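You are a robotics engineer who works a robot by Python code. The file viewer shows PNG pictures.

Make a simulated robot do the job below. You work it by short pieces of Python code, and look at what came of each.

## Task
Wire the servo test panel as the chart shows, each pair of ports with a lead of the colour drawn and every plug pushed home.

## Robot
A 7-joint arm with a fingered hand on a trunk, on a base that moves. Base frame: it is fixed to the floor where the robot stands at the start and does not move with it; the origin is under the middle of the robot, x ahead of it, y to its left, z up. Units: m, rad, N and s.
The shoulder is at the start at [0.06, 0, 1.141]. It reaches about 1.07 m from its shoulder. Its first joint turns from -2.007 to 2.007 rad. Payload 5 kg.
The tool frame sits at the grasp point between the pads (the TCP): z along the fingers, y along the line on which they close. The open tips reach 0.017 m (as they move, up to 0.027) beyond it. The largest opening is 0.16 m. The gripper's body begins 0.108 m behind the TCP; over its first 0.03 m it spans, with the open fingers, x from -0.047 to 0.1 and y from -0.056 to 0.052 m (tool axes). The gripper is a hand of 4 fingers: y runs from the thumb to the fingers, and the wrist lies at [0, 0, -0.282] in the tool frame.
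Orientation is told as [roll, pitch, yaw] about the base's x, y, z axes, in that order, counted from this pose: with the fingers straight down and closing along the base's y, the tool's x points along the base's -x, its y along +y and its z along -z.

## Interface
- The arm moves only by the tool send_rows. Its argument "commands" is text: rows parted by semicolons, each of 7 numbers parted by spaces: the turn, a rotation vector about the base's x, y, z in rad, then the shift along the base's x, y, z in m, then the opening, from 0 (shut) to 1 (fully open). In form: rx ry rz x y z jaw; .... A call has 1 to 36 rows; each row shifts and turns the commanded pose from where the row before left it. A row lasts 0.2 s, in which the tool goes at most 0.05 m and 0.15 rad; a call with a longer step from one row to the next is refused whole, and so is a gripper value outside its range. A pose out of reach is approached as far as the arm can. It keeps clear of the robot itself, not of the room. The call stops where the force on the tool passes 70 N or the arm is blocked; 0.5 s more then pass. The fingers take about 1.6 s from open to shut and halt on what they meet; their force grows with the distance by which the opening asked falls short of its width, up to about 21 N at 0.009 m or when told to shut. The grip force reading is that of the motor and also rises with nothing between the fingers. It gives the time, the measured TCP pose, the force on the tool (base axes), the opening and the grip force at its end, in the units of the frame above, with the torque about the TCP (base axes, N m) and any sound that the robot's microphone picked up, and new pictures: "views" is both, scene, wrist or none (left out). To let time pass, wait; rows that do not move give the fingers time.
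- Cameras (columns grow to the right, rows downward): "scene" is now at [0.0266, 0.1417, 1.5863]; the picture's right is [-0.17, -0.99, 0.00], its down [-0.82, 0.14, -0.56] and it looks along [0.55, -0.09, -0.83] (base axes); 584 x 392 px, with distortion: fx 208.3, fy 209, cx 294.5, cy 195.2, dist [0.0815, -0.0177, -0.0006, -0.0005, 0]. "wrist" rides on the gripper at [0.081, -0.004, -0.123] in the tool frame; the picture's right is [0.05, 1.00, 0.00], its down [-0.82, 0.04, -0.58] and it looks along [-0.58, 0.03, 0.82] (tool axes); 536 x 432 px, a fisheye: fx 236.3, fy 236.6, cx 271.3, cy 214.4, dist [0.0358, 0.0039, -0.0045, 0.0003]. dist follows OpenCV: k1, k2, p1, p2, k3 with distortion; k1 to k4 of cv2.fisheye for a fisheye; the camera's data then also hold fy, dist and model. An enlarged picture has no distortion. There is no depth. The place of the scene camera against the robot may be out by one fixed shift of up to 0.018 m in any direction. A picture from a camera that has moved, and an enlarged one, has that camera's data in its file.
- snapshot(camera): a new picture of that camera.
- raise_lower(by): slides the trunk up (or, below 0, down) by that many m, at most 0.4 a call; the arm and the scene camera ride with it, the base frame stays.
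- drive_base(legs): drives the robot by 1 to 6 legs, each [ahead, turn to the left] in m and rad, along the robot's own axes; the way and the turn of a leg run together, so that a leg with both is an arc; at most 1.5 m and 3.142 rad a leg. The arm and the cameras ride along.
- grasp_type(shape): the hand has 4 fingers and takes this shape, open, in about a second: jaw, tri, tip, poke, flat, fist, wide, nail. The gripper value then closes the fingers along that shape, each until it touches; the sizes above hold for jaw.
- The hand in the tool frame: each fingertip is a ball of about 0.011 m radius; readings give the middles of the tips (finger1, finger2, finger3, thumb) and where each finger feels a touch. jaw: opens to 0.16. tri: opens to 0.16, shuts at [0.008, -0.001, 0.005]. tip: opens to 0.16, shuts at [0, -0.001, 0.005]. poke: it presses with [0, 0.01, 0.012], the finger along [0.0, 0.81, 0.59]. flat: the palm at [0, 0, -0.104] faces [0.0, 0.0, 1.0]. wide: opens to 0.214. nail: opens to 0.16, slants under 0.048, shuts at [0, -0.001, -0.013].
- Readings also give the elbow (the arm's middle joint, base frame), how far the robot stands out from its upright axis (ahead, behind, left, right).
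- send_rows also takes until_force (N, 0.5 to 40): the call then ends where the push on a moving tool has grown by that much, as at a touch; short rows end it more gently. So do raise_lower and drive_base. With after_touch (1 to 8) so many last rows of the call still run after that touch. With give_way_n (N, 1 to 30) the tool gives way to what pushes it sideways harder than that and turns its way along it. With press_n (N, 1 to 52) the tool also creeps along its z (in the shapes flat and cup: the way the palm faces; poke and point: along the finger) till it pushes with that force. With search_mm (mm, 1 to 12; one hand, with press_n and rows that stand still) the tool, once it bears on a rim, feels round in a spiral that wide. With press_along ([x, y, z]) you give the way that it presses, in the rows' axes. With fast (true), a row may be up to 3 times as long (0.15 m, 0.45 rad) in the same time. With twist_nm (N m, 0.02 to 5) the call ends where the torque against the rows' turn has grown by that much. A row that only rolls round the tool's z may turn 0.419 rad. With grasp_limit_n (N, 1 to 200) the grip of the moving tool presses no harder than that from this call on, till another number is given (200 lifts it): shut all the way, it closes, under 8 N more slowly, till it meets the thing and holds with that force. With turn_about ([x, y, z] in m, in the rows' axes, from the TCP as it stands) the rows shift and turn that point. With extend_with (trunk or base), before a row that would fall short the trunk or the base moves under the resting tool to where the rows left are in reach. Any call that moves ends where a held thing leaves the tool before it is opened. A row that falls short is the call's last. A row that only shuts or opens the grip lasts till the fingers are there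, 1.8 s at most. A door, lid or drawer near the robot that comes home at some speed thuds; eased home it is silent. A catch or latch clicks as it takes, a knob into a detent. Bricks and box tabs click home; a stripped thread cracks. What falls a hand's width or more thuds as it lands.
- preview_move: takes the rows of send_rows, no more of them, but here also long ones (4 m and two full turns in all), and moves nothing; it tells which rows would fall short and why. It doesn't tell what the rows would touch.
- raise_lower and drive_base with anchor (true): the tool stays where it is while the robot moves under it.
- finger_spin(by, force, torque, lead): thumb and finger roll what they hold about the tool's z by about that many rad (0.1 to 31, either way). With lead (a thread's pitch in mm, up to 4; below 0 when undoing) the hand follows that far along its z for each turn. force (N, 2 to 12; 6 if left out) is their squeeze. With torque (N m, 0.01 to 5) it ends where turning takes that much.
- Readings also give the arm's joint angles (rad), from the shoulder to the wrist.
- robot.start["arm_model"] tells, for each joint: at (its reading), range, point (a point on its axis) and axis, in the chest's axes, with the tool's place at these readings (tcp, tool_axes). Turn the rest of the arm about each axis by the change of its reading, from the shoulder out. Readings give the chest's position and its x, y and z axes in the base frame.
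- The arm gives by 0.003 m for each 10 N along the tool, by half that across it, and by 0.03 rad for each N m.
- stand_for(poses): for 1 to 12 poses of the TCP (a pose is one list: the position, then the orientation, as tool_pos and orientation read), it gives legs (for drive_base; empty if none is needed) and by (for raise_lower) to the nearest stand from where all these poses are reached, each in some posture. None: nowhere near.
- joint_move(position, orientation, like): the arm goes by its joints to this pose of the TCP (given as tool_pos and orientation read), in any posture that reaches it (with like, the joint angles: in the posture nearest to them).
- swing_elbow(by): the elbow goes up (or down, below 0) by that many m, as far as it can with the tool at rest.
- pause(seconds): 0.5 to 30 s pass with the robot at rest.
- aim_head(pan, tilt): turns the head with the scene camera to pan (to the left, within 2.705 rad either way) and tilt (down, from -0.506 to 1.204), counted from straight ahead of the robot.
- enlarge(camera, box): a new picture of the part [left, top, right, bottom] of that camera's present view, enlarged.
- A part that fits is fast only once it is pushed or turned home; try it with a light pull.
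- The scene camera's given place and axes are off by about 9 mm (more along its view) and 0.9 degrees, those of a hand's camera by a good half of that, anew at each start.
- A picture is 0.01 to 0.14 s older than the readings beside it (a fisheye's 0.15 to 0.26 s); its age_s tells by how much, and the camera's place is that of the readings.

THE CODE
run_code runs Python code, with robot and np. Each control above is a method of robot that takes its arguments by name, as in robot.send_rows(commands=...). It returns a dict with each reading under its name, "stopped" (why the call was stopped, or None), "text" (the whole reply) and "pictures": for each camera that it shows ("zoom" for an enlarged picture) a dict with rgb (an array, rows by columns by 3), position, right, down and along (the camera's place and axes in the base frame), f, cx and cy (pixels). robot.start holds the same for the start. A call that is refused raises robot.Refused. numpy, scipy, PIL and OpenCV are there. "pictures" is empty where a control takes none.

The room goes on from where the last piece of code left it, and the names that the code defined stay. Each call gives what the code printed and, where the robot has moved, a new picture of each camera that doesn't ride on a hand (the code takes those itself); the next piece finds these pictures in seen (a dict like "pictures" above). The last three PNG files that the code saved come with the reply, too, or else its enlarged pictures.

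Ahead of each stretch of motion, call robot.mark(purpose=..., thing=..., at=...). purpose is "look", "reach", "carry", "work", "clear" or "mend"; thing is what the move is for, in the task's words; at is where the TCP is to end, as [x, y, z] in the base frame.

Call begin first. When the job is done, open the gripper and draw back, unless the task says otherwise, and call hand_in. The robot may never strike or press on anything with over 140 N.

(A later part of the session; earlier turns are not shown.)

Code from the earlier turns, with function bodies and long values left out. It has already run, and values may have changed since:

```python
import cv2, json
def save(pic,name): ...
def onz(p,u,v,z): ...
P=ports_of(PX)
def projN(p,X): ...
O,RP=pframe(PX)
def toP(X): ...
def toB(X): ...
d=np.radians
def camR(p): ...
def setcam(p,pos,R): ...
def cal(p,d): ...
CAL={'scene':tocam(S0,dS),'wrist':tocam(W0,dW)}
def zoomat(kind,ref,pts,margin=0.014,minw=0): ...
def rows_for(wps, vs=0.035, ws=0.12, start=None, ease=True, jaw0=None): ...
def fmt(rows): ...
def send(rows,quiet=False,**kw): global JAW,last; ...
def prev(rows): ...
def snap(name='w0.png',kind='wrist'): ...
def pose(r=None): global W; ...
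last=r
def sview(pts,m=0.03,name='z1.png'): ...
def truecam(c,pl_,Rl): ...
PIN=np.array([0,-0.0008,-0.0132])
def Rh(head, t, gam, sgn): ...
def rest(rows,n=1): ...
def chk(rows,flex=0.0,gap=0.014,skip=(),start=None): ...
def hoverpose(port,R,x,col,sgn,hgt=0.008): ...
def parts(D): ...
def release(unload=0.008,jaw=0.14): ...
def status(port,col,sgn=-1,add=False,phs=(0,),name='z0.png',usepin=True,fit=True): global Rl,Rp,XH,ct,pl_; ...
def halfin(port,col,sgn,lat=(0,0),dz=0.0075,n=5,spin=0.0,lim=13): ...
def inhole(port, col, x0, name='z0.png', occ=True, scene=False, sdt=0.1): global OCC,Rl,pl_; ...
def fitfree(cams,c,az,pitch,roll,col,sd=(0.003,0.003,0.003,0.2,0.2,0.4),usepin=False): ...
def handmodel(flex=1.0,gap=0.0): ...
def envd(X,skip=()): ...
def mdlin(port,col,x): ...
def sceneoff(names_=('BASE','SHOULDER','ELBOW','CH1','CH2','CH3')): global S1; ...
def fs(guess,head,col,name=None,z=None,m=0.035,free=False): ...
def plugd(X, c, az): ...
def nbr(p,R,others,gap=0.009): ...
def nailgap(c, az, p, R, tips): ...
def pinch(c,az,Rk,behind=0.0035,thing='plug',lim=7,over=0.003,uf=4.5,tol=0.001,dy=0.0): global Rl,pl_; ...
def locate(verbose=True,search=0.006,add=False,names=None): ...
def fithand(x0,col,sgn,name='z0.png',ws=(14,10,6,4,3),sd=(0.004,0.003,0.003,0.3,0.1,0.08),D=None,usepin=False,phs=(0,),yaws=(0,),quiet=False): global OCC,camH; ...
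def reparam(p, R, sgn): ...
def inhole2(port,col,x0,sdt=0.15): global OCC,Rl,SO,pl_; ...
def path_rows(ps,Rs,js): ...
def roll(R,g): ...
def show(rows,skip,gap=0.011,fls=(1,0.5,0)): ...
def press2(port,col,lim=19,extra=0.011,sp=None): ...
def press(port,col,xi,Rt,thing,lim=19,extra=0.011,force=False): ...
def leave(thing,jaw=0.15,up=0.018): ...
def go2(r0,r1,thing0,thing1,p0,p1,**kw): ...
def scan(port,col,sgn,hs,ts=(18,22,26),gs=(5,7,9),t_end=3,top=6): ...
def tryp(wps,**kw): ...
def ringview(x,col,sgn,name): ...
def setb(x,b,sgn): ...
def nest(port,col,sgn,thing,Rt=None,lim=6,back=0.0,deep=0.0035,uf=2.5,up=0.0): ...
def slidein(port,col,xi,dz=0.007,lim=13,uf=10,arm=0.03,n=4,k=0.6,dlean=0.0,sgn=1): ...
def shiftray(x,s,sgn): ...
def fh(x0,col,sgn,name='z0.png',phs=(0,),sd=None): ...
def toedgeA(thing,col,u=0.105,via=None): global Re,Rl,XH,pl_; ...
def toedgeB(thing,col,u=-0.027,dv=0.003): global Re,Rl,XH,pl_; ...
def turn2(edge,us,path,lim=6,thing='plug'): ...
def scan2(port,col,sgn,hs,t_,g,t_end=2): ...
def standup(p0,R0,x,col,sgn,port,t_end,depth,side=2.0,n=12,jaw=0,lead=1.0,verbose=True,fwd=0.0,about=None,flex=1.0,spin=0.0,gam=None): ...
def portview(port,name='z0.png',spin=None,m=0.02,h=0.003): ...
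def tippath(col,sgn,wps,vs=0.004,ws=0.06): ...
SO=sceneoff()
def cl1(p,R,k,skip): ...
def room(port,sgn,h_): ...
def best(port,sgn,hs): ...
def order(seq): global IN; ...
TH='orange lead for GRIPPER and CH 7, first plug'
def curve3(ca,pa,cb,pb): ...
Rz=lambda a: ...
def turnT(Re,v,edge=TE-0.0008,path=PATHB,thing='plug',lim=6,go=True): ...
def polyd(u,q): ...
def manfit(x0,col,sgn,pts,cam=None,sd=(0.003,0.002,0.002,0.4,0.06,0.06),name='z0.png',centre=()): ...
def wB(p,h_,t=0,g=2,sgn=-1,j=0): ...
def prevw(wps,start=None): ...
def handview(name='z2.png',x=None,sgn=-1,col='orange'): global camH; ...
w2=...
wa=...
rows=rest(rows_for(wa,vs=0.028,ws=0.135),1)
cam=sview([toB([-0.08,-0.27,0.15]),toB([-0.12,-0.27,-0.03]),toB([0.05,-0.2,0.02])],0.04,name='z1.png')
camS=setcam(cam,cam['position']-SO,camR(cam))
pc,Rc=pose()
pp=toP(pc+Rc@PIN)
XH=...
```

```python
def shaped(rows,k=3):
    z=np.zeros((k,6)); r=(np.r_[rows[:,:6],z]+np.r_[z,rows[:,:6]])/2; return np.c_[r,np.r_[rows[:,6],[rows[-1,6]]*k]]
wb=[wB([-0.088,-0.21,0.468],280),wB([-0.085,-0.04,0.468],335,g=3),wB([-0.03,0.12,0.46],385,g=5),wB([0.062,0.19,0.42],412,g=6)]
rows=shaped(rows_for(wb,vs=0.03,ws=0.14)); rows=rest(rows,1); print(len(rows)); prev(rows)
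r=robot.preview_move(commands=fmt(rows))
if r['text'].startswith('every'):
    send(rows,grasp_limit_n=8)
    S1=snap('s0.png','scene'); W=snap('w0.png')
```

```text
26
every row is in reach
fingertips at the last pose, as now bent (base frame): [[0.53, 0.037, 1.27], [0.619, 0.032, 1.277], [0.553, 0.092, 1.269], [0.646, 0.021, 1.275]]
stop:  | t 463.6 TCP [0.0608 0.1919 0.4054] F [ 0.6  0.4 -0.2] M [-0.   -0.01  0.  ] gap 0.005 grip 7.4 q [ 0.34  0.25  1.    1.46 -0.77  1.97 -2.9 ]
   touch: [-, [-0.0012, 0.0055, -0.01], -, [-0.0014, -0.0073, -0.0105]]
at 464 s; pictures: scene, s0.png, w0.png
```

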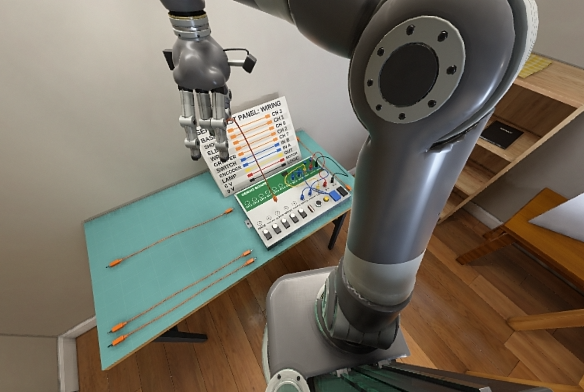

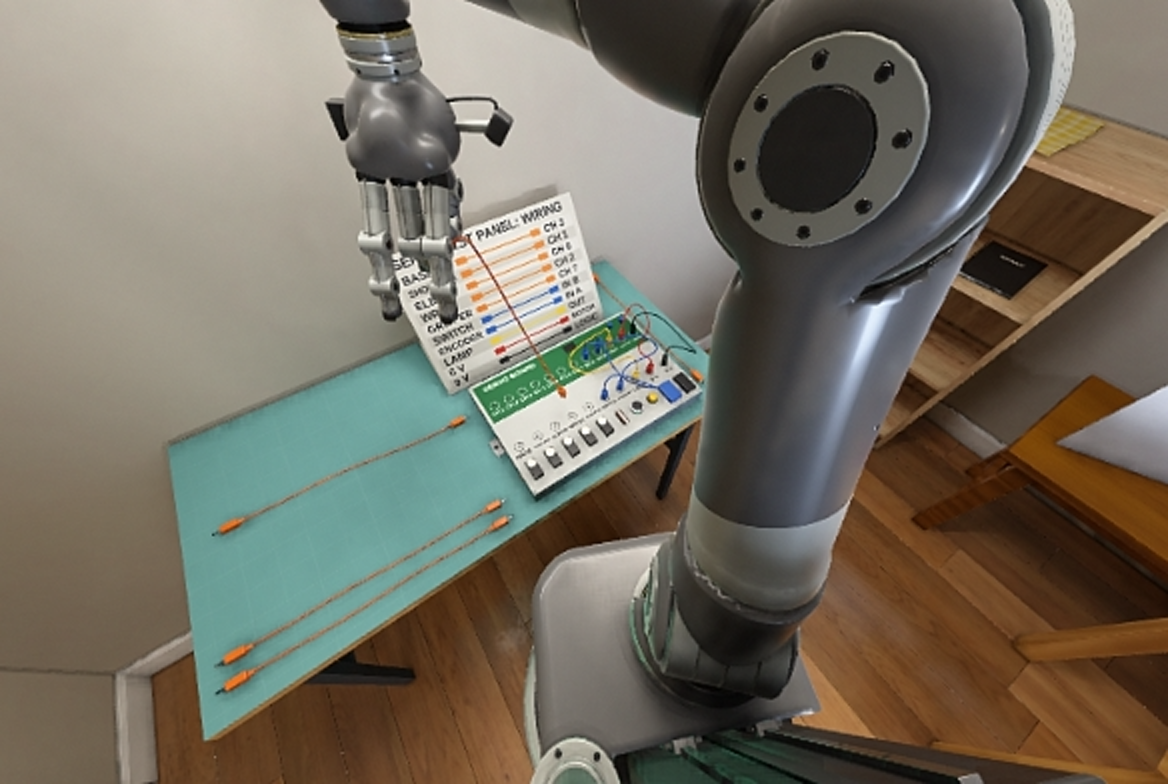

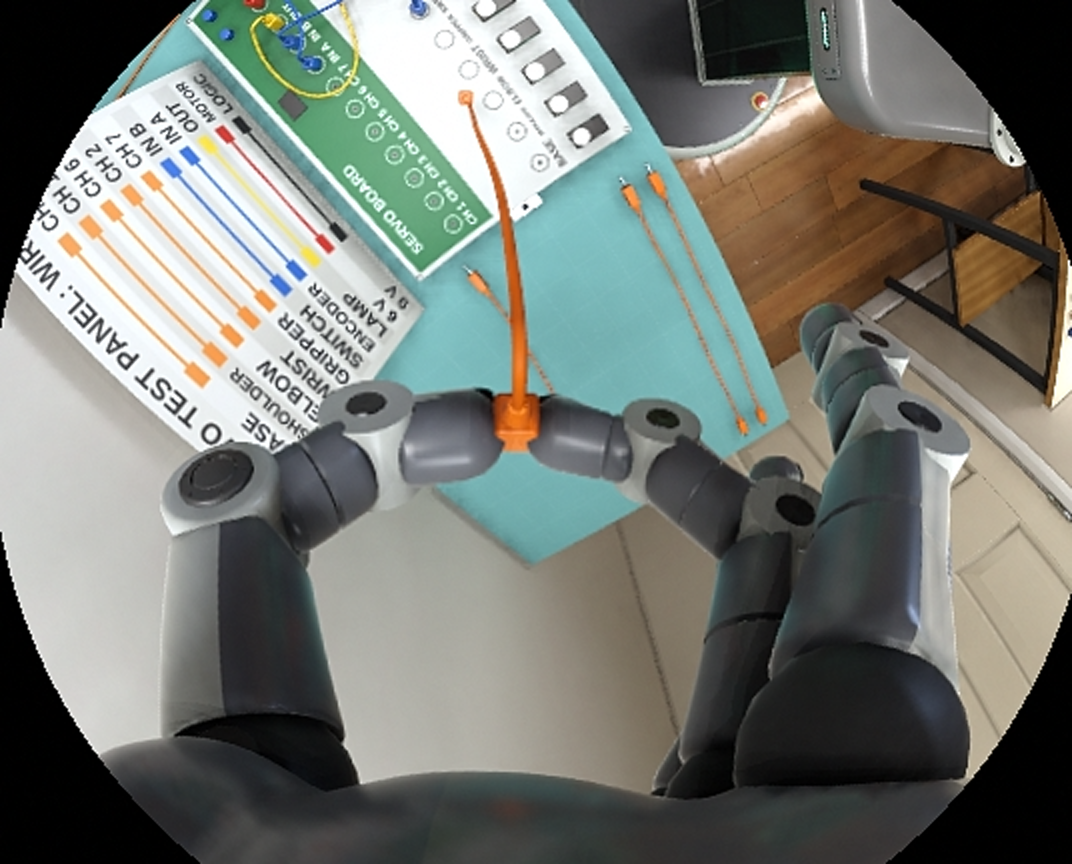

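```python
import time
def hangpos(wh):
    q=robot.snapshot(camera='wrist'); W_=q['pictures']['wrist']; c_=cal(W_,CAL['wrist']); im=W_['rgb'].astype(float)
    m=((im[...,0]-im[...,2])>110)&((im[...,0]-im[...,1])>50); m[190:]=0
    n,lab=cv2.connectedComponents(m.astype(np.uint8)); l=lab[185,250:270].max()
    ys,xs=np.nonzero(lab==l); k=np.argmax((ys-190)**2+(xs-260)**2); sel=(ys-ys[k])**2+(xs-xs[k])**2<49
    X=toP(onz(c_,xs[sel].mean(),ys[sel].mean(),toB([0,0,wh])[2])); return q.get('time_s'),X,W_
for i in range(8):
    t,X,W_=hangpos(0.06); print(t,(X*1000).round(0),W_.get('age_s')); time.sleep(0.1)
save(cv2.resize(W_['rgb'],None,fx=2,fy=2),'w0.png'); print(last['text'])
```

```text
None [ 45. 177.  60.] 0.181
None [ 44. 174.  60.] 0.211
None [ 43. 175.  60.] 0.201
None [ 44. 176.  60.] 0.2
None [ 46. 182.  60.] 0.19
None [ 46. 182.  60.] 0.18
None [ 45. 182.  60.] 0.189
None [ 45. 182.  60.] 0.189
time_s: 463.6
tool_pos: [0.6292, 0.0286, 1.2624]
orientation: [0.104, 0.0, 1.172]
contact_force: [0.5, 0.6, -0.2]
moment: [0.0, -0.01, 0.0]
finger_gap: 0.005
grasp_force: 7.4
shape: nail
fingertips: [[0.0299, 0.0951, 0.0034], [-0.0002, 0.0117, -0.0123], [-0.0302, 0.0955, 0.0039], [0.0, -0.0165, -0.0143]]
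touch: [-, [-0.0012, 0.0055, -0.01], -, [-0.0014, -0.0073, -0.0105]]
joint angles: [0.342, 0.248, 1.005, 1.459, -0.773, 1.974, -2.897]
elbow: [0.307, -0.1643, 1.5135]
joints allow a turn about the tool's z of: [5.934, -0.349]
trunk travel left (down, up): [-0.752, 0.238]
robot x, y, heading: [0.1254, -0.1274, -0.156]
stands out: [0.56, 0.302, 0.345, 0.345]
chest position: [0.1296, -0.1271, 1.1424]
chest axes: [[0.9873, -0.159, -0.0001], [0.159, 0.9873, -0.0002], [0.0001, 0.0002, 1.0]]
head pan, tilt: [-0.169, 0.983]
at 468 s; pictures: w0.png
```

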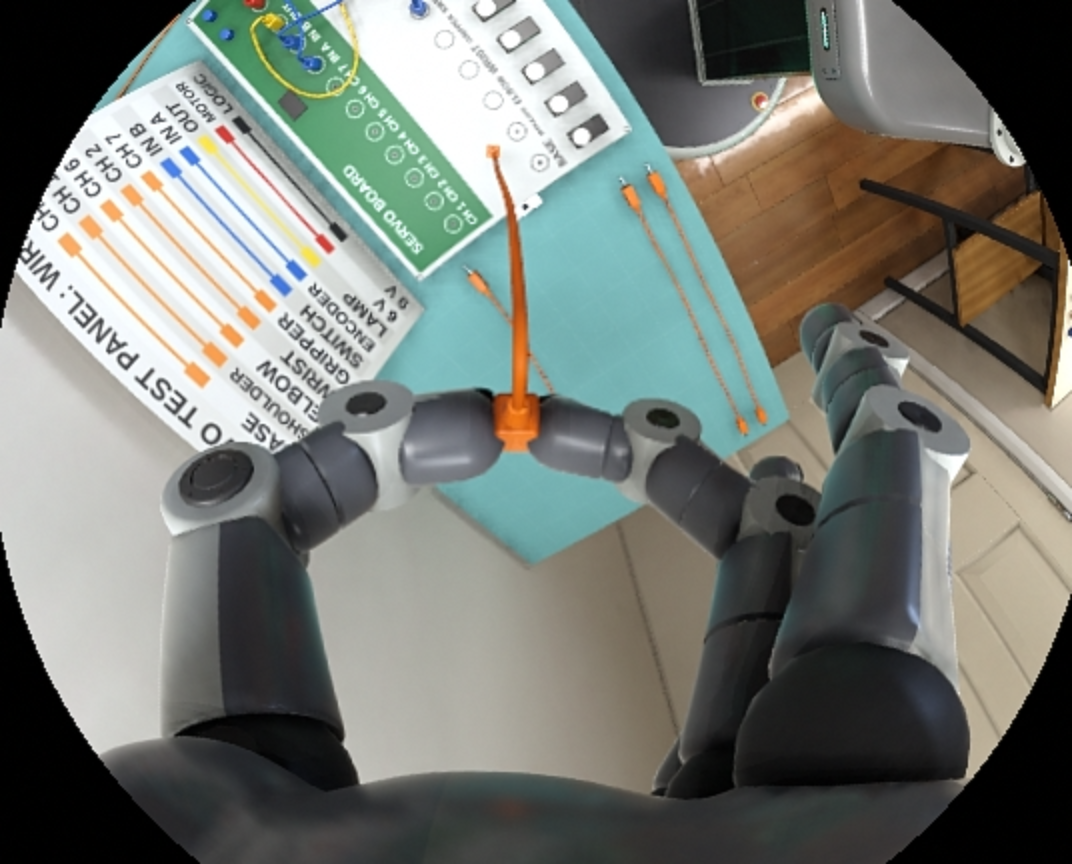

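```python
XH=setb(XH,0.0047,-1)
scan2('CH7','orange',-1,(58,62,66,70),26,11)
Rt=Rh(66,26,11,-1); ph=hoverpose('CH7',Rt,XH,'orange',-1,0.022)
wc=[wB([0.066,0.185,0.385],52,g=6),wB([0.069,0.16,0.35],54,g=6),wB([0.074,0.115,0.29],57,3,g=7),wB([0.085,0.045,0.19],61,12,g=9),wB([0.098,-0.02,0.105],65,22,g=10),(ph,Rt,0)]
rows=tryp(wc,vs=0.024); chk(rows,flex=1,gap=0)
```

```text
set [ 4.7 -0.2  2.2]
58 nest [('nail/INA', -0.1), ('thumb/INA', 0.8)] in [('outer-1/panel', 1.8), ('outer+1/panel', 3.8)] open [('nail/panel', 8.9)] [('nail/panel', 8.9)] press [('outer+1/panel', 8.9)]
62 nest [('nail/INA', 1.8), ('thumb/INA', 2.3)] in [('outer-1/panel', 1.8), ('outer+1/panel', 3.8)] open [('nail/panel', 8.9)] [('nail/panel', 8.9)] press [('outer+1/panel', 8.9)]
66 nest [('outer+1/SWITCH', 2.6), ('nail/INA', 3.8)] in [('outer-1/panel', 1.8), ('outer+1/panel', 3.8)] open [('nail/panel', 8.9)] [('outer+1/SWITCH', 5.2)] press [('outer+1/SWITCH', 2.9)]
70 nest [('outer+1/SWITCH', 1.8), ('thumb/INA', 5.5)] in [('outer+1/SWITCH', -1.7), ('outer-1/panel', 1.8)] open [('outer+1/SWITCH', 8.0)] [('outer+1/SWITCH', -2.8)] press [('outer+1/SWITCH', -2.6)]
23 every row is in reach

n 23 clear [('nail/INA', 9.5), ('nail/INA', 14.3), ('nail/INA', 30.1)] end nail/INA 9.5
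at 468 s; pictures: scene
```

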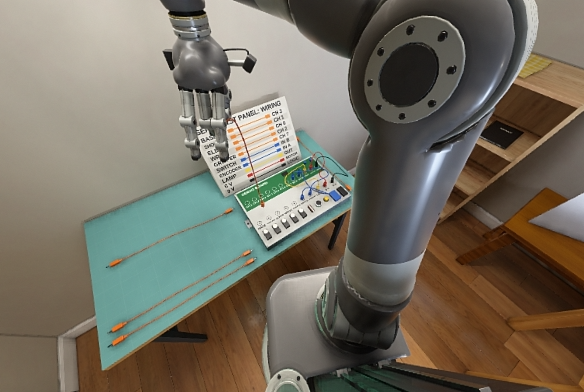

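```python
Rt=Rh(64,26,11,-1); ph=hoverpose('CH7',Rt,XH,'orange',-1,0.018); wc[-1]=(ph,Rt,0); wc[-2]=wB([0.1,-0.012,0.105],64,22,g=10)
rows=rest(rows_for(wc,vs=0.022),2); chk(rows,flex=1,gap=0); send(rows,grasp_limit_n=8)
status('CH7','orange',-1,fit=False); portview('CH7',m=0.025); handview('z2.png'); S1=robot.snapshot(camera='scene')['pictures']['scene']; cam=sview([toB([0.0,0.2,0]),toB([0.15,-0.06,0.06]),toB([-0.03,-0.05,0.0])],0.03,name='z1.png')
```

```text
n 25 clear [('nail/INA', 7.3), ('nail/INA', 10.1), ('nail/INA', 24.0)] end nail/INA 7.3
stop:  | t 473.4 TCP [ 0.1088 -0.0294  0.0336] F [-0.8 -0.2 -0.3] M [ 0.02 -0.04 -0.02] gap 0.005 grip 8.3 q [ 0.11  0.91  0.59  1.51 -1.3   1.62 -2.87]
   mean force: [-0.34, 0.15, -0.33] | touch: [-, [-0.0016, 0.0048, -0.0118], -, [-0.0007, -0.0067, -0.0111]]
rings 15 shift [-1.4 -2.2 -0.8] rot [ 0.3  1.6 -4.2] rms 0.44
tip centre - hole (mm) [ 0.11 -3.04 17.45] axis [ 0.045  0.402 -0.915] off vertical 23.8 [('nail/INA', 6.1), ('thumb/INA', 7.3), ('finger/INA', 17.5)]
at 473 s; pictures: scene, z0.png, z2.png, z1.png
```

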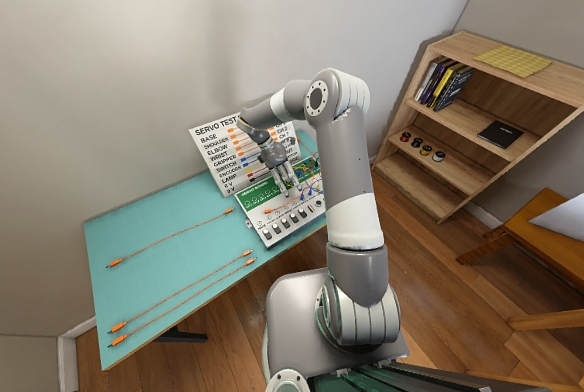

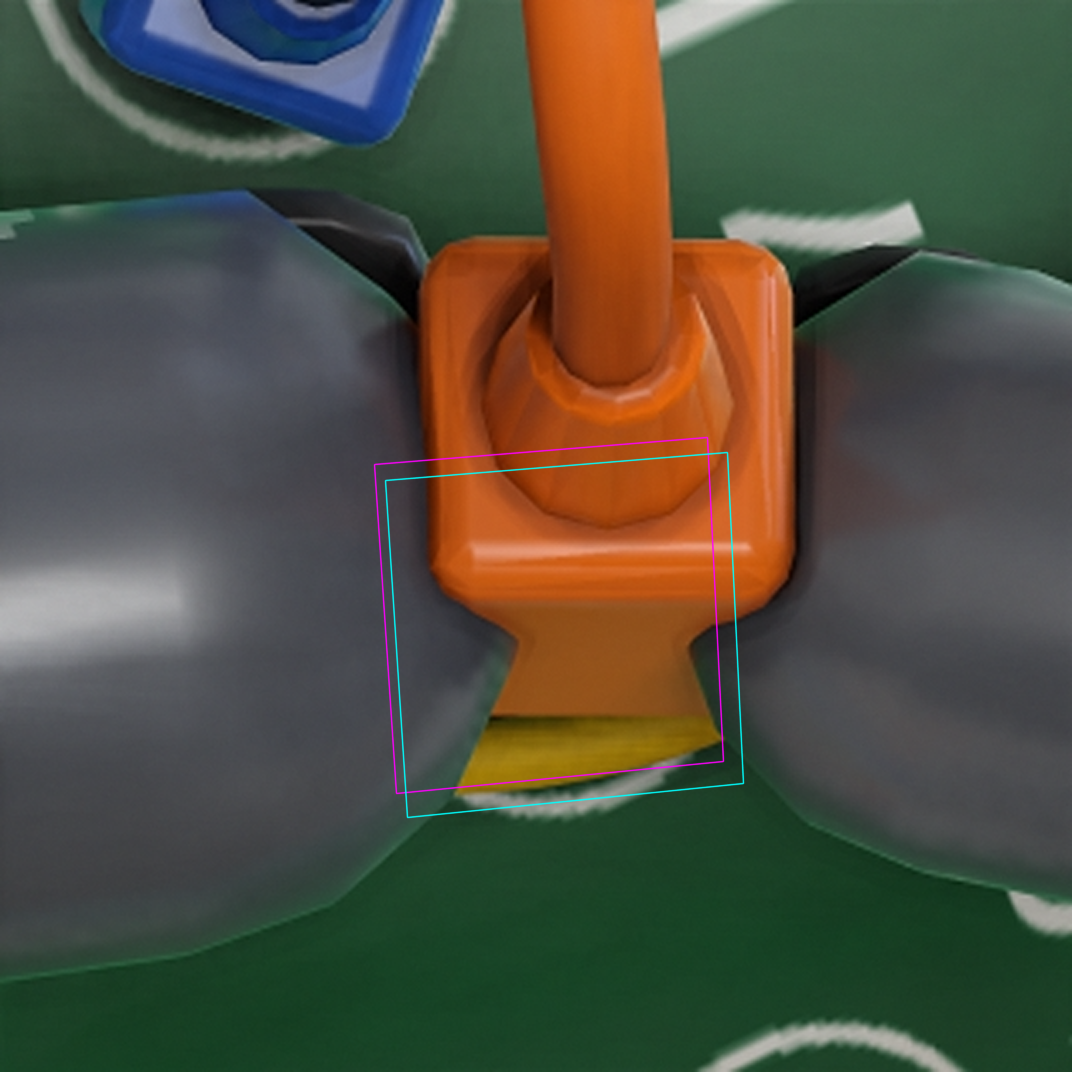

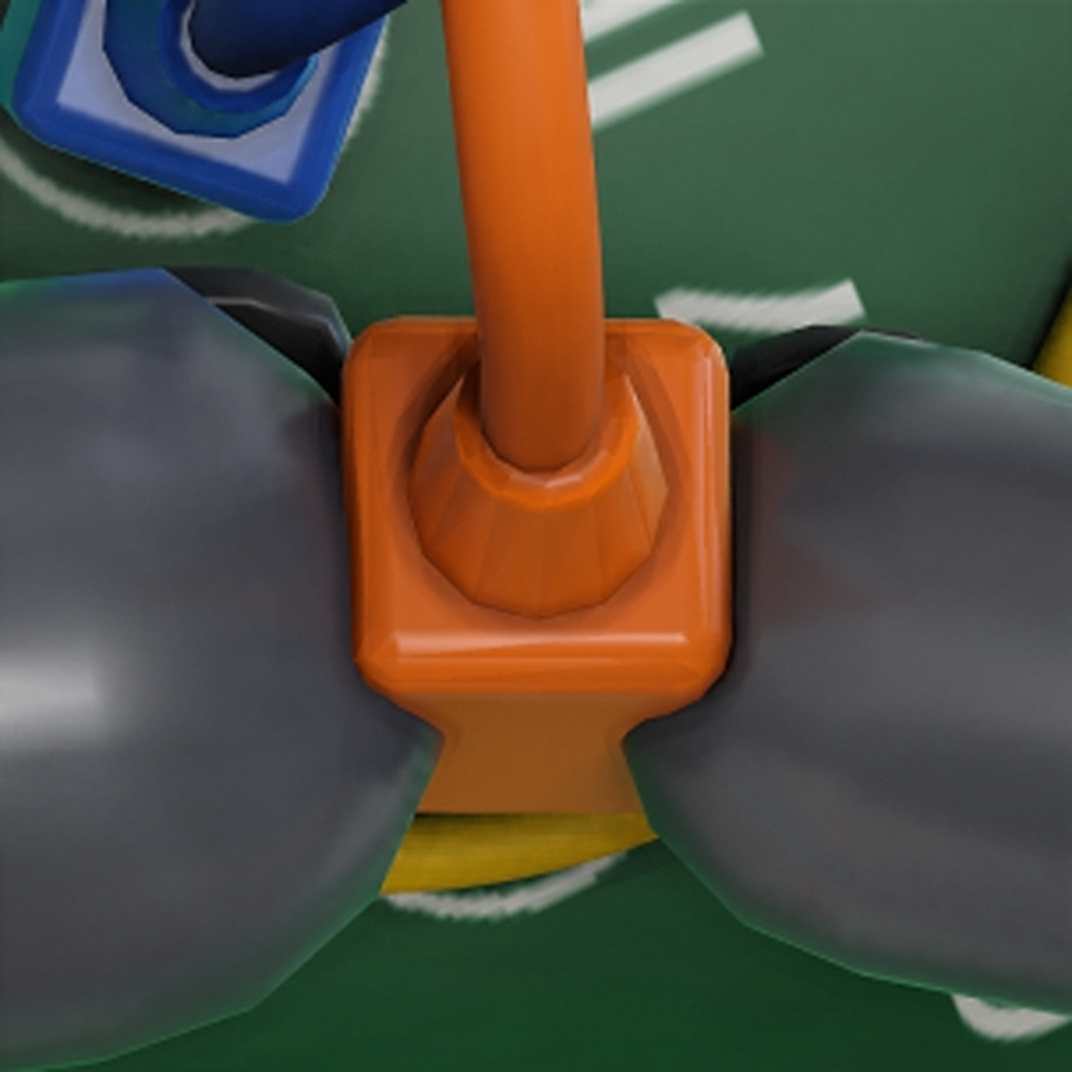

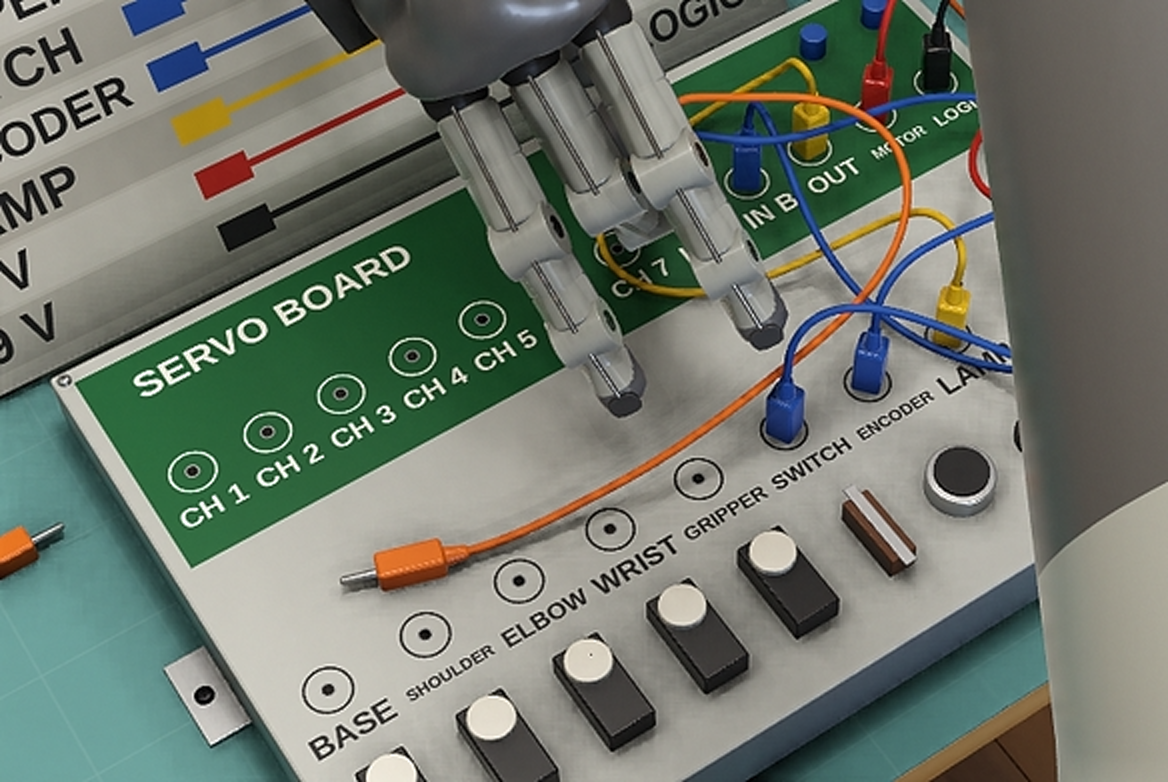

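```python
SO=sceneoff(); cam=sview([P['CH7']],0.03,name='z1.png'); camS=setcam(cam,cam['position']-SO,camR(cam))
pl_,Rl=locate(); cw=truecam(cal(zoomat('wrist',W,[P['CH7']],0.05),CAL['wrist']),pl_,Rl); save(cv2.resize(cw['rgb'],None,fx=2,fy=2,interpolation=cv2.INTER_CUBIC),'z0.png')
print(projN(camS,P['CH7'])*2,projN(cw,P['CH7'])*2)
```

```text
scene off [-0.7  0.3  0. ] 6
rings 15 shift [-1.4 -2.2 -0.8] rot [ 0.4  1.6 -4.2] rms 0.45
[585.97308442 393.73365287] [565.37070933 594.17268688]
at 473 s; pictures: z1.png, z0.png
```

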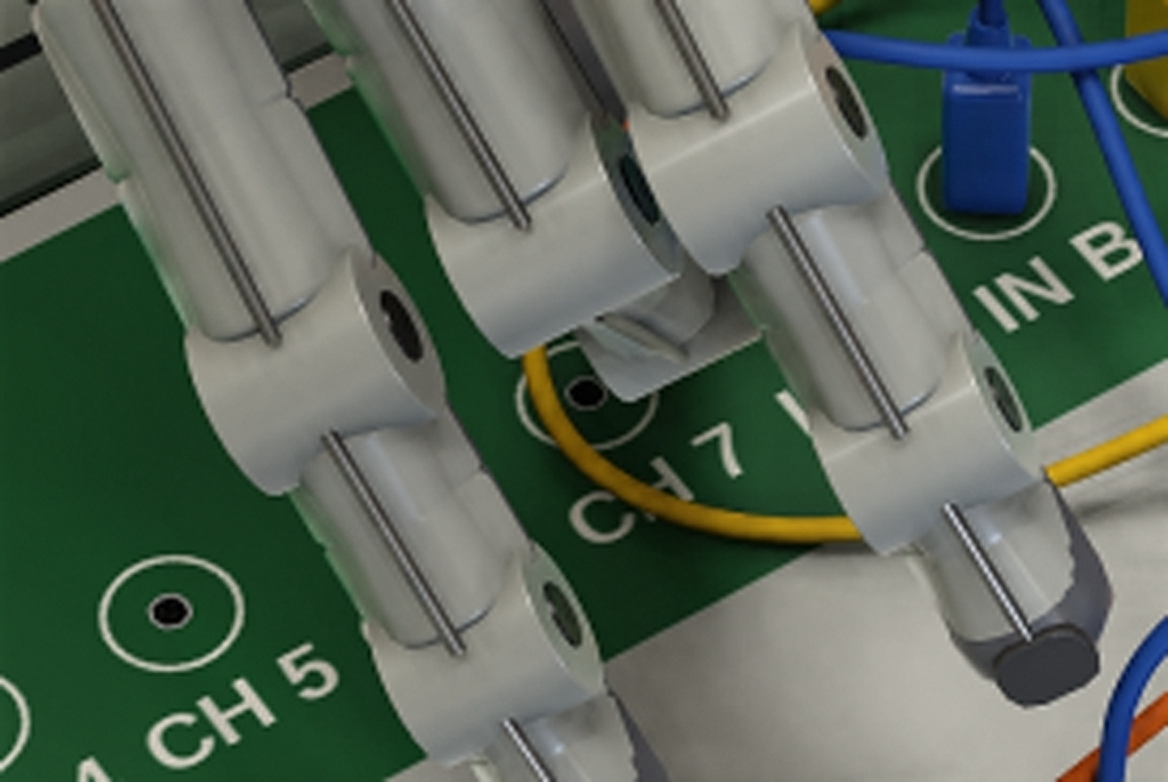

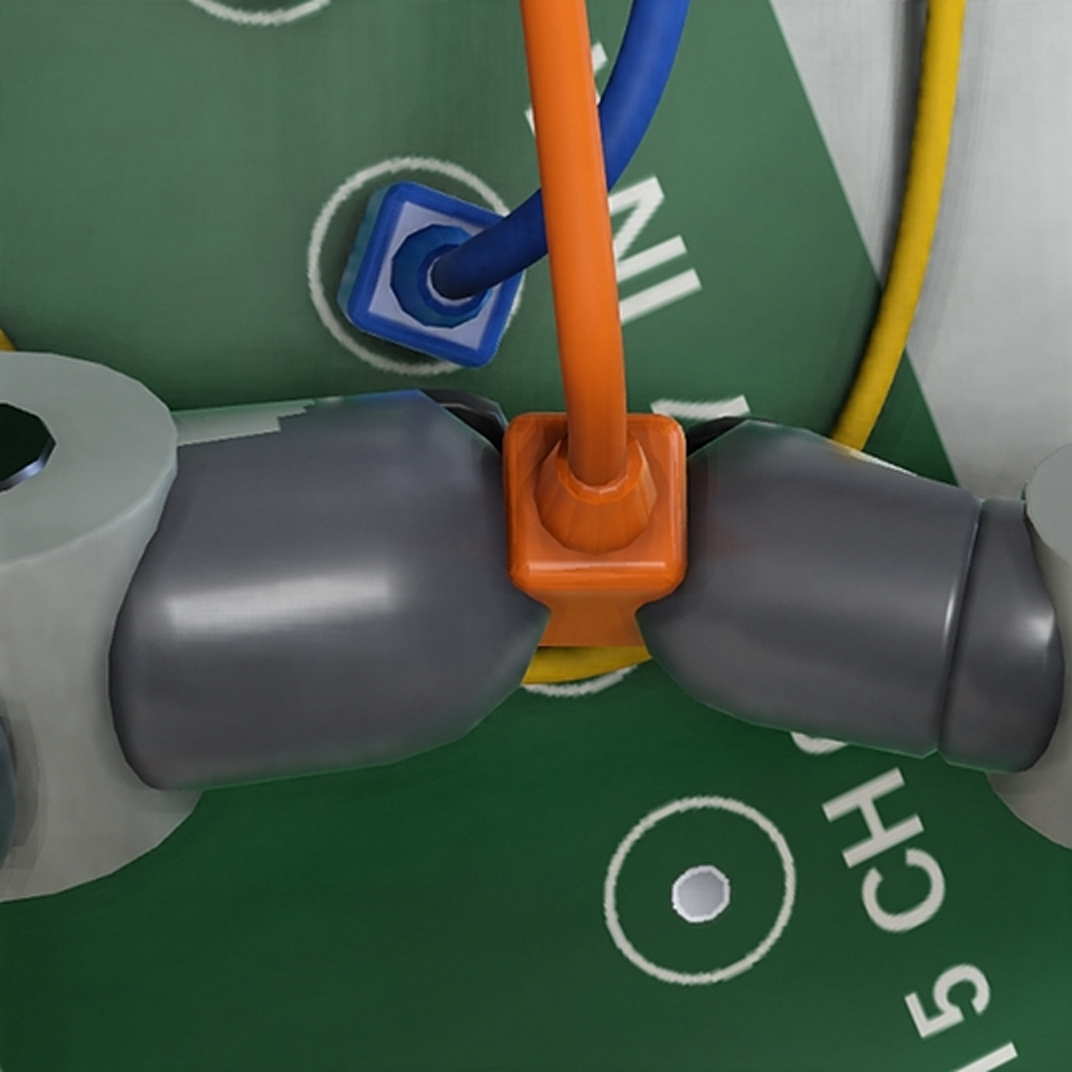

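```python
yc=curve3(cw,[(535,668),(590,664),(640,652),(848,440),(893,330),(925,200),(945,20)],camS,[(540,310),(537,350),(541,390),(558,425),(585,460),(625,490),(680,513),(750,527),(850,528),(950,508),(1050,475),(1168,425)])
print(((yc-toP(P['CH7']))*1000).round(1))
```

```text
(535, 668) [119. -11.   5.] 0.0
(590, 664) [115.  -9.   3.] 0.0
(640, 652) [110.  -8.   3.] 0.0
(848, 440) [ 84. -18.   2.] 0.1
(893, 330) [ 76. -26.   3.] 0.1
(925, 200) [ 69. -36.   5.] 0.1
(945, 20) [ 63. -50.   9.] 0.1
[[  5.6   4.    4.6]
 [  0.8   6.2   3.2]
 [ -3.9   7.2   3.4]
 [-30.2  -2.5   2.2]
 [-37.7 -10.3   3.4]
 [-44.5 -20.5   5.2]
 [-51.  -34.8   8.5]]
at 473 s; pictures: none, as the robot has not moved
```

```python
x=manfit(XH,'orange',-1,[(0,343,400),(0,345,480),(0,729,400),(0,731,480),(0,440,812),(0,620,813),(0,420,317),(0,660,319)],centre=[(-0.021,547.5,417),(-0.013,539,489)],name='z2.png')
XH=x; ringview(XH,'orange',-1,'z1.png'); status('CH7','orange',-1,fit=False); print(last['fingertips'])
```

```text
in hand: behind 5.6 side -0.3 off 2.2 mm; pivot 41.8 yaw -2.3 roll -3.1 deg [ 1.3 -0.   0.5  0.9 -0.8 -0.1 -1.1 -1.1 -0.1  1.5  0.2 -0.2  0.3 -0.
  0.   0.   0.1  0.1]
rings 15 shift [-1.4 -2.2 -0.8] rot [ 0.4  1.6 -4.2] rms 0.45
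tip centre - hole (mm) [-1.000e-02 -2.680e+00  1.666e+01] axis [ 0.038  0.404 -0.914] off vertical 23.9 [('nail/INA', 6.1), ('thumb/INA', 7.3), ('finger/INA', 17.5)]
[[0.0299, 0.0951, 0.0034], [-0.0002, 0.0117, -0.0123], [-0.0302, 0.0955, 0.0039], [0.0, -0.0165, -0.0143]]
at 473 s; pictures: z2.png, z1.png
```

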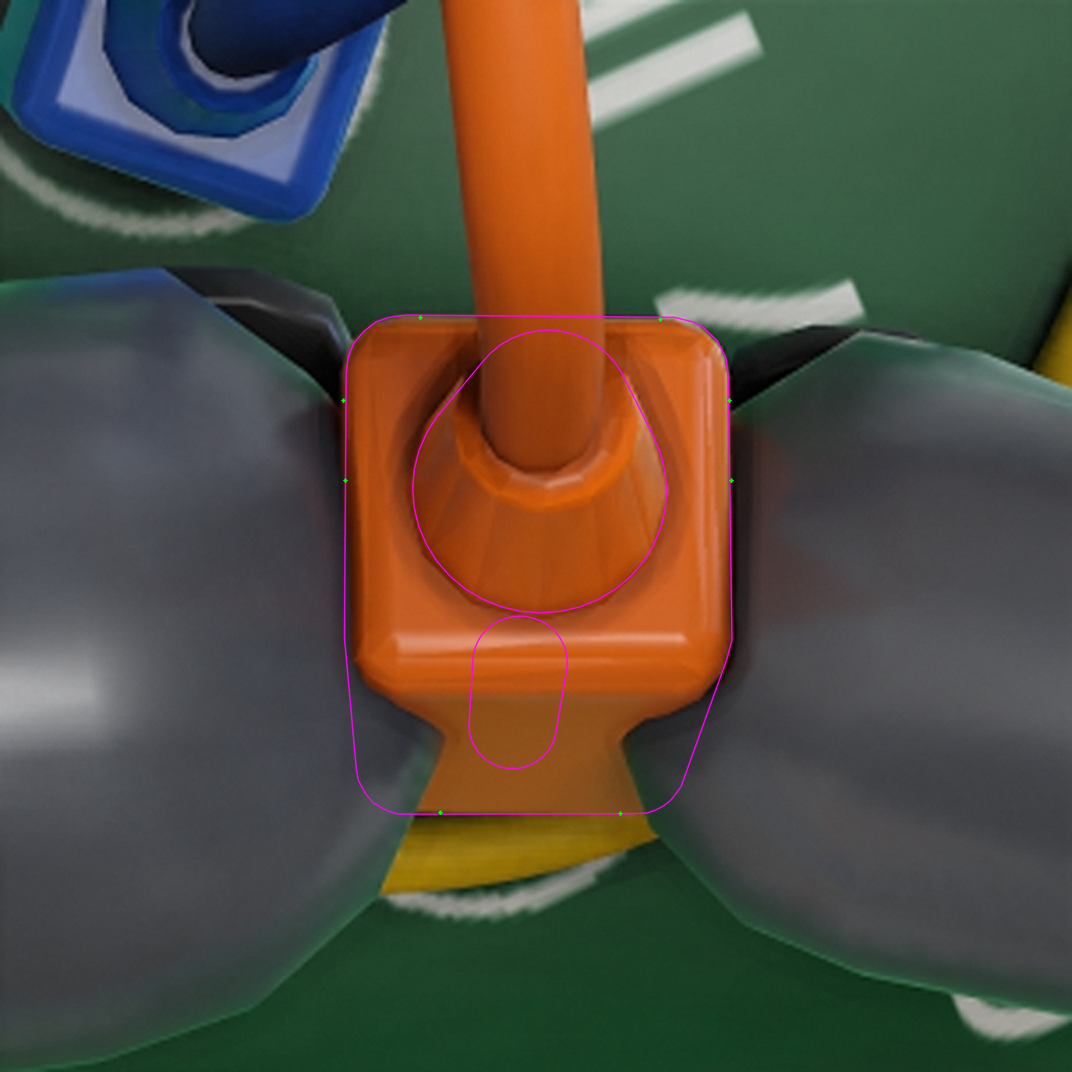

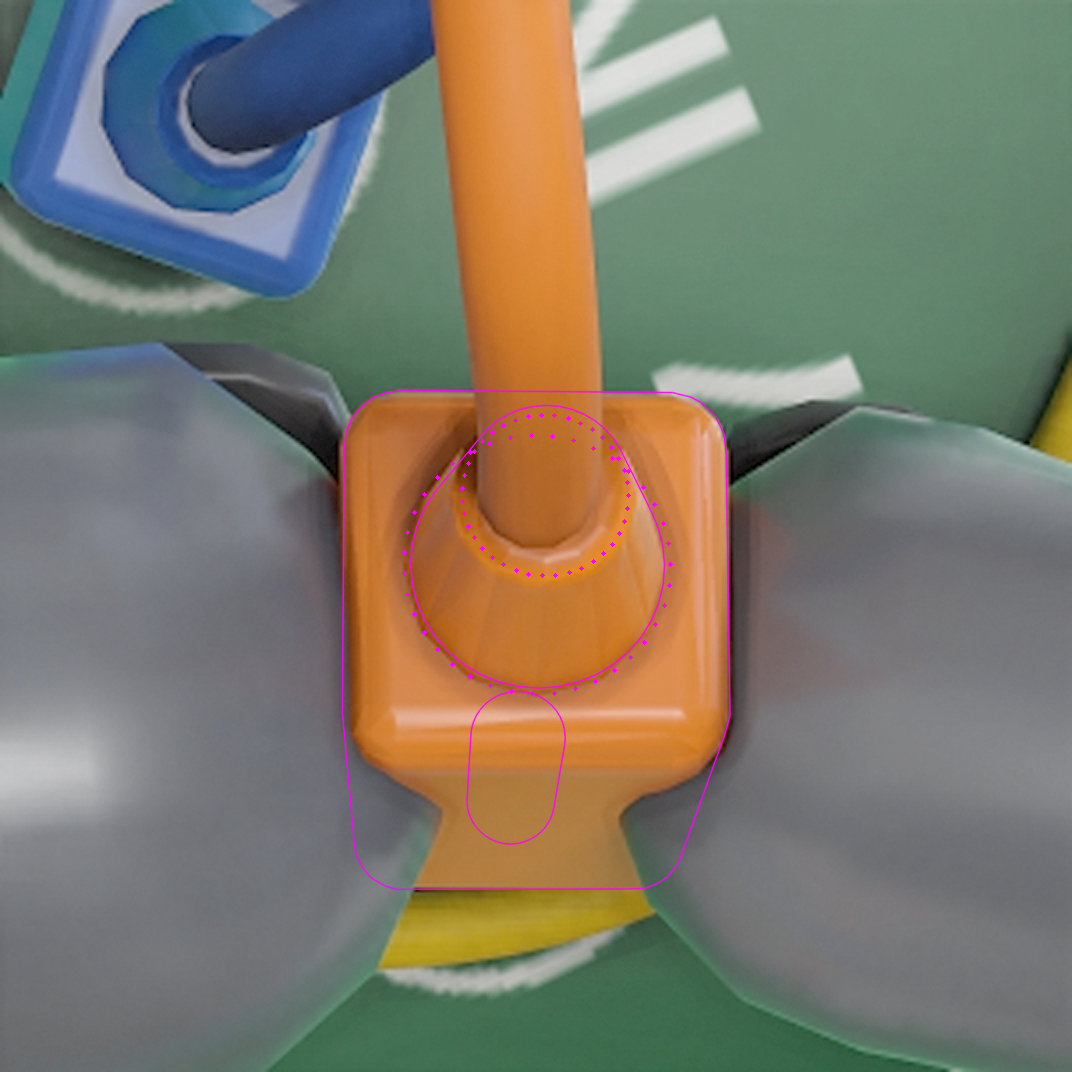

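```python
XH=setb(XH,0.0052,-1); status('CH7','orange',-1,fit=False)
H=P['CH7']; q=lambda a,b,w_:H+RP@np.array([a,b,w_])/1000
rows=tippath('orange',-1,[(q(0,0,9),Rl),(q(0.3,0.7,2.8),Rl),(q(3.2,10.5,2.8),Rl)],vs=0.004)
r2=np.array([np.r_[0,0,0,(q(0,0,4.5)-q(3.2,10.5,2.8))/3,0]]*3); rows=rest(np.r_[rest(rows,1),r2],2); chk(rows,flex=1,gap=0,start=(pl_,Rl),skip=('CH7',))
robot.mark(purpose='work',thing=TH,at=list(hoverpose('CH7',Rl,XH,'orange',-1,0.0))); send(rows,grasp_limit_n=7,until_force=4)
status('CH7','orange',-1,fit=False); portview('CH7',m=0.025); S1=robot.snapshot(camera='scene')['pictures']['scene']; cam=sview([P['CH7']],0.03,name='z1.png')
```

```text
set [ 5.2 -0.3  2.1]
rings 15 shift [-1.4 -2.2 -0.8] rot [ 0.3  1.7 -4.2] rms 0.45
tip centre - hole (mm) [ 0.03 -2.75 17.03] axis [ 0.038  0.404 -0.914] off vertical 23.9 [('nail/INA', 6.1), ('thumb/INA', 7.3), ('finger/INA', 17.5)]
n 14 clear [('nail/INA', 2.7), ('nail/INA', 2.9), ('nail/INA', 3.0)] end nail/INA 2.7
stop:  | t 476.4 TCP [ 0.1081 -0.0267  0.0221] F [-0.7 -0.6  0.7] M [-0.01  0.01  0.01] gap 0.0042 grip 6.9 q [ 0.1   0.92  0.58  1.52 -1.3   1.6  -2.85]
   mean force: [0.16, 0.32, -0.05] | touch: [-, [-0.0001, 0.0051, -0.0117], -, [0.0007, -0.0068, -0.0106]]
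rings 13 shift [-1.4 -2.3 -0.1] rot [-1.9  2.7 -2.5] rms 0.43
tip centre - hole (mm) [-0.36  0.78  5.29] axis [ 0.04   0.404 -0.914] off vertical 24.0 [('nail/INA', 2.8), ('thumb/INA', 4.1), ('outer+1/SWITCH', 8.1)]
at 476 s; pictures: scene, z0.png, z1.png
```

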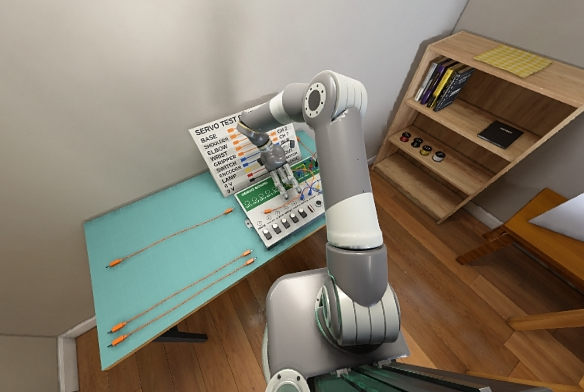

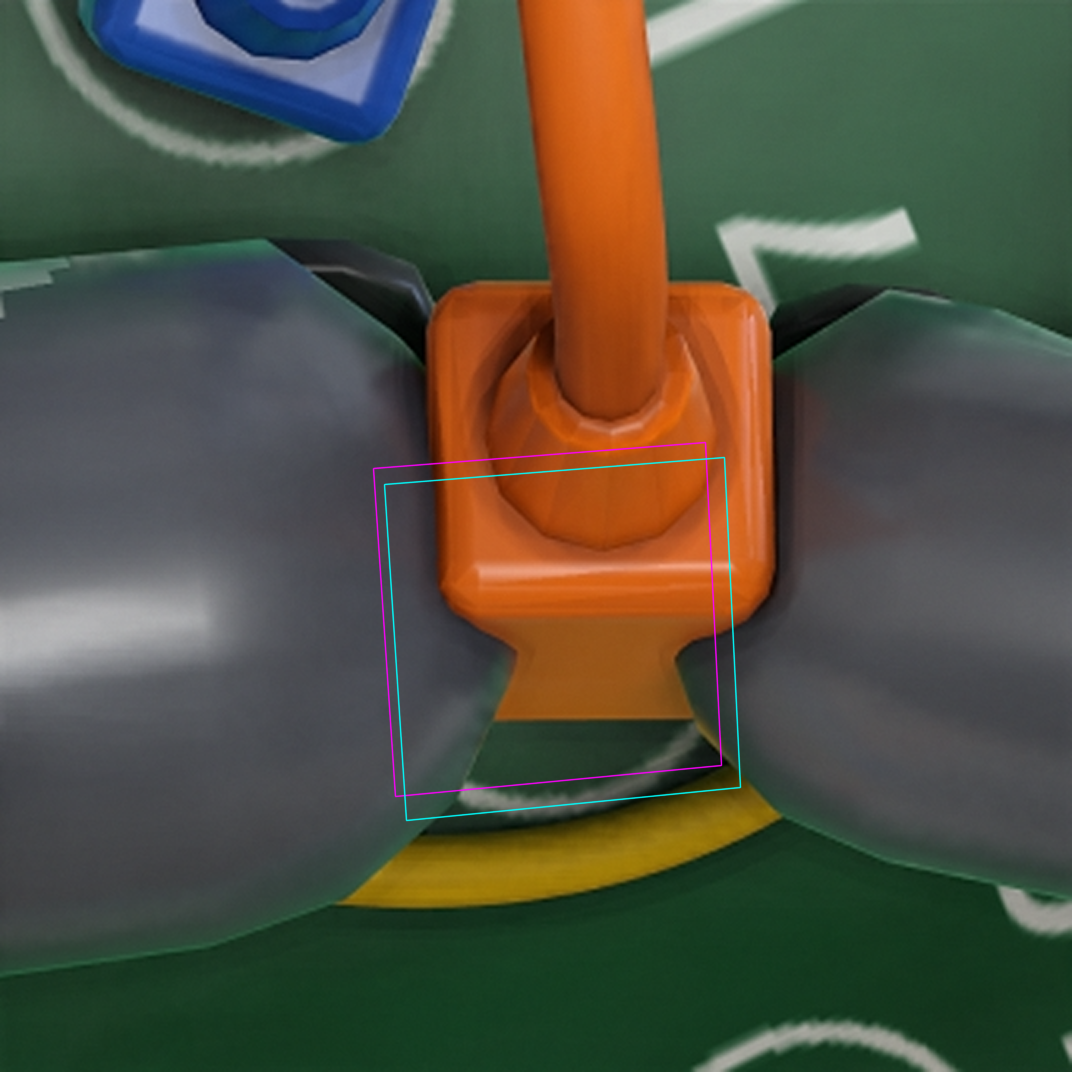

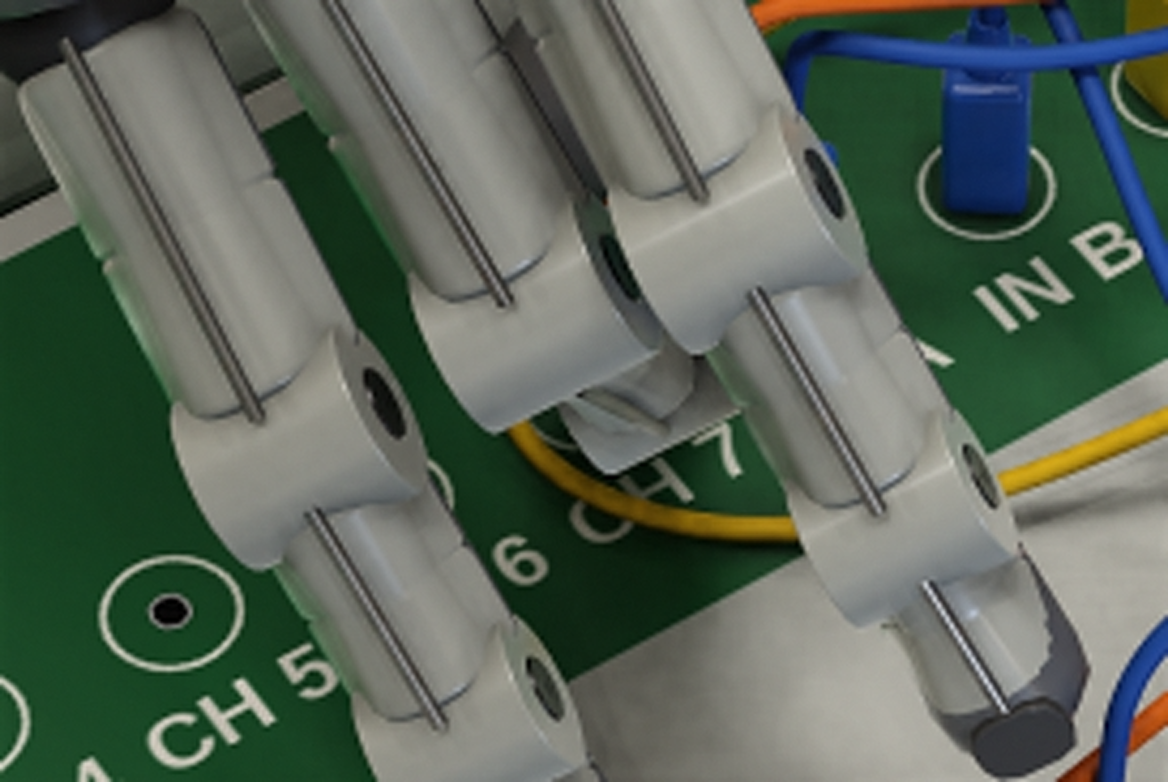

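```python
nest('CH7','orange',-1,TH,lim=5); handview('z2.png')
```

```text
stop: stopped in row 8: the force on the tool changed by as much as was aske | t 478.5 TCP [ 0.1092 -0.0275  0.0149] F [ 0.4 -0.4  0.8] M [ 0.01  0.02 -0.01] gap 0.0053 grip 4.5 q [ 0.1   0.93  0.58  1.51 -1.3   1.58 -2.84]
   touch: [-, [0.0008, 0.005, -0.0109], -, [0.0001, -0.0077, -0.0119]]
rings 12 shift [-1.1 -2.7  0.3] rot [ 0.5 -0.1 -0.3] rms 0.44
tip centre - hole (mm) [ 0.1  -0.31 -1.56] axis [ 0.041  0.403 -0.914] off vertical 23.9 [('nail/INA', 2.6), ('thumb/INA', 2.7), ('outer+1/SWITCH', 2.8)]
at 479 s; pictures: scene, z0.png, z2.png
```

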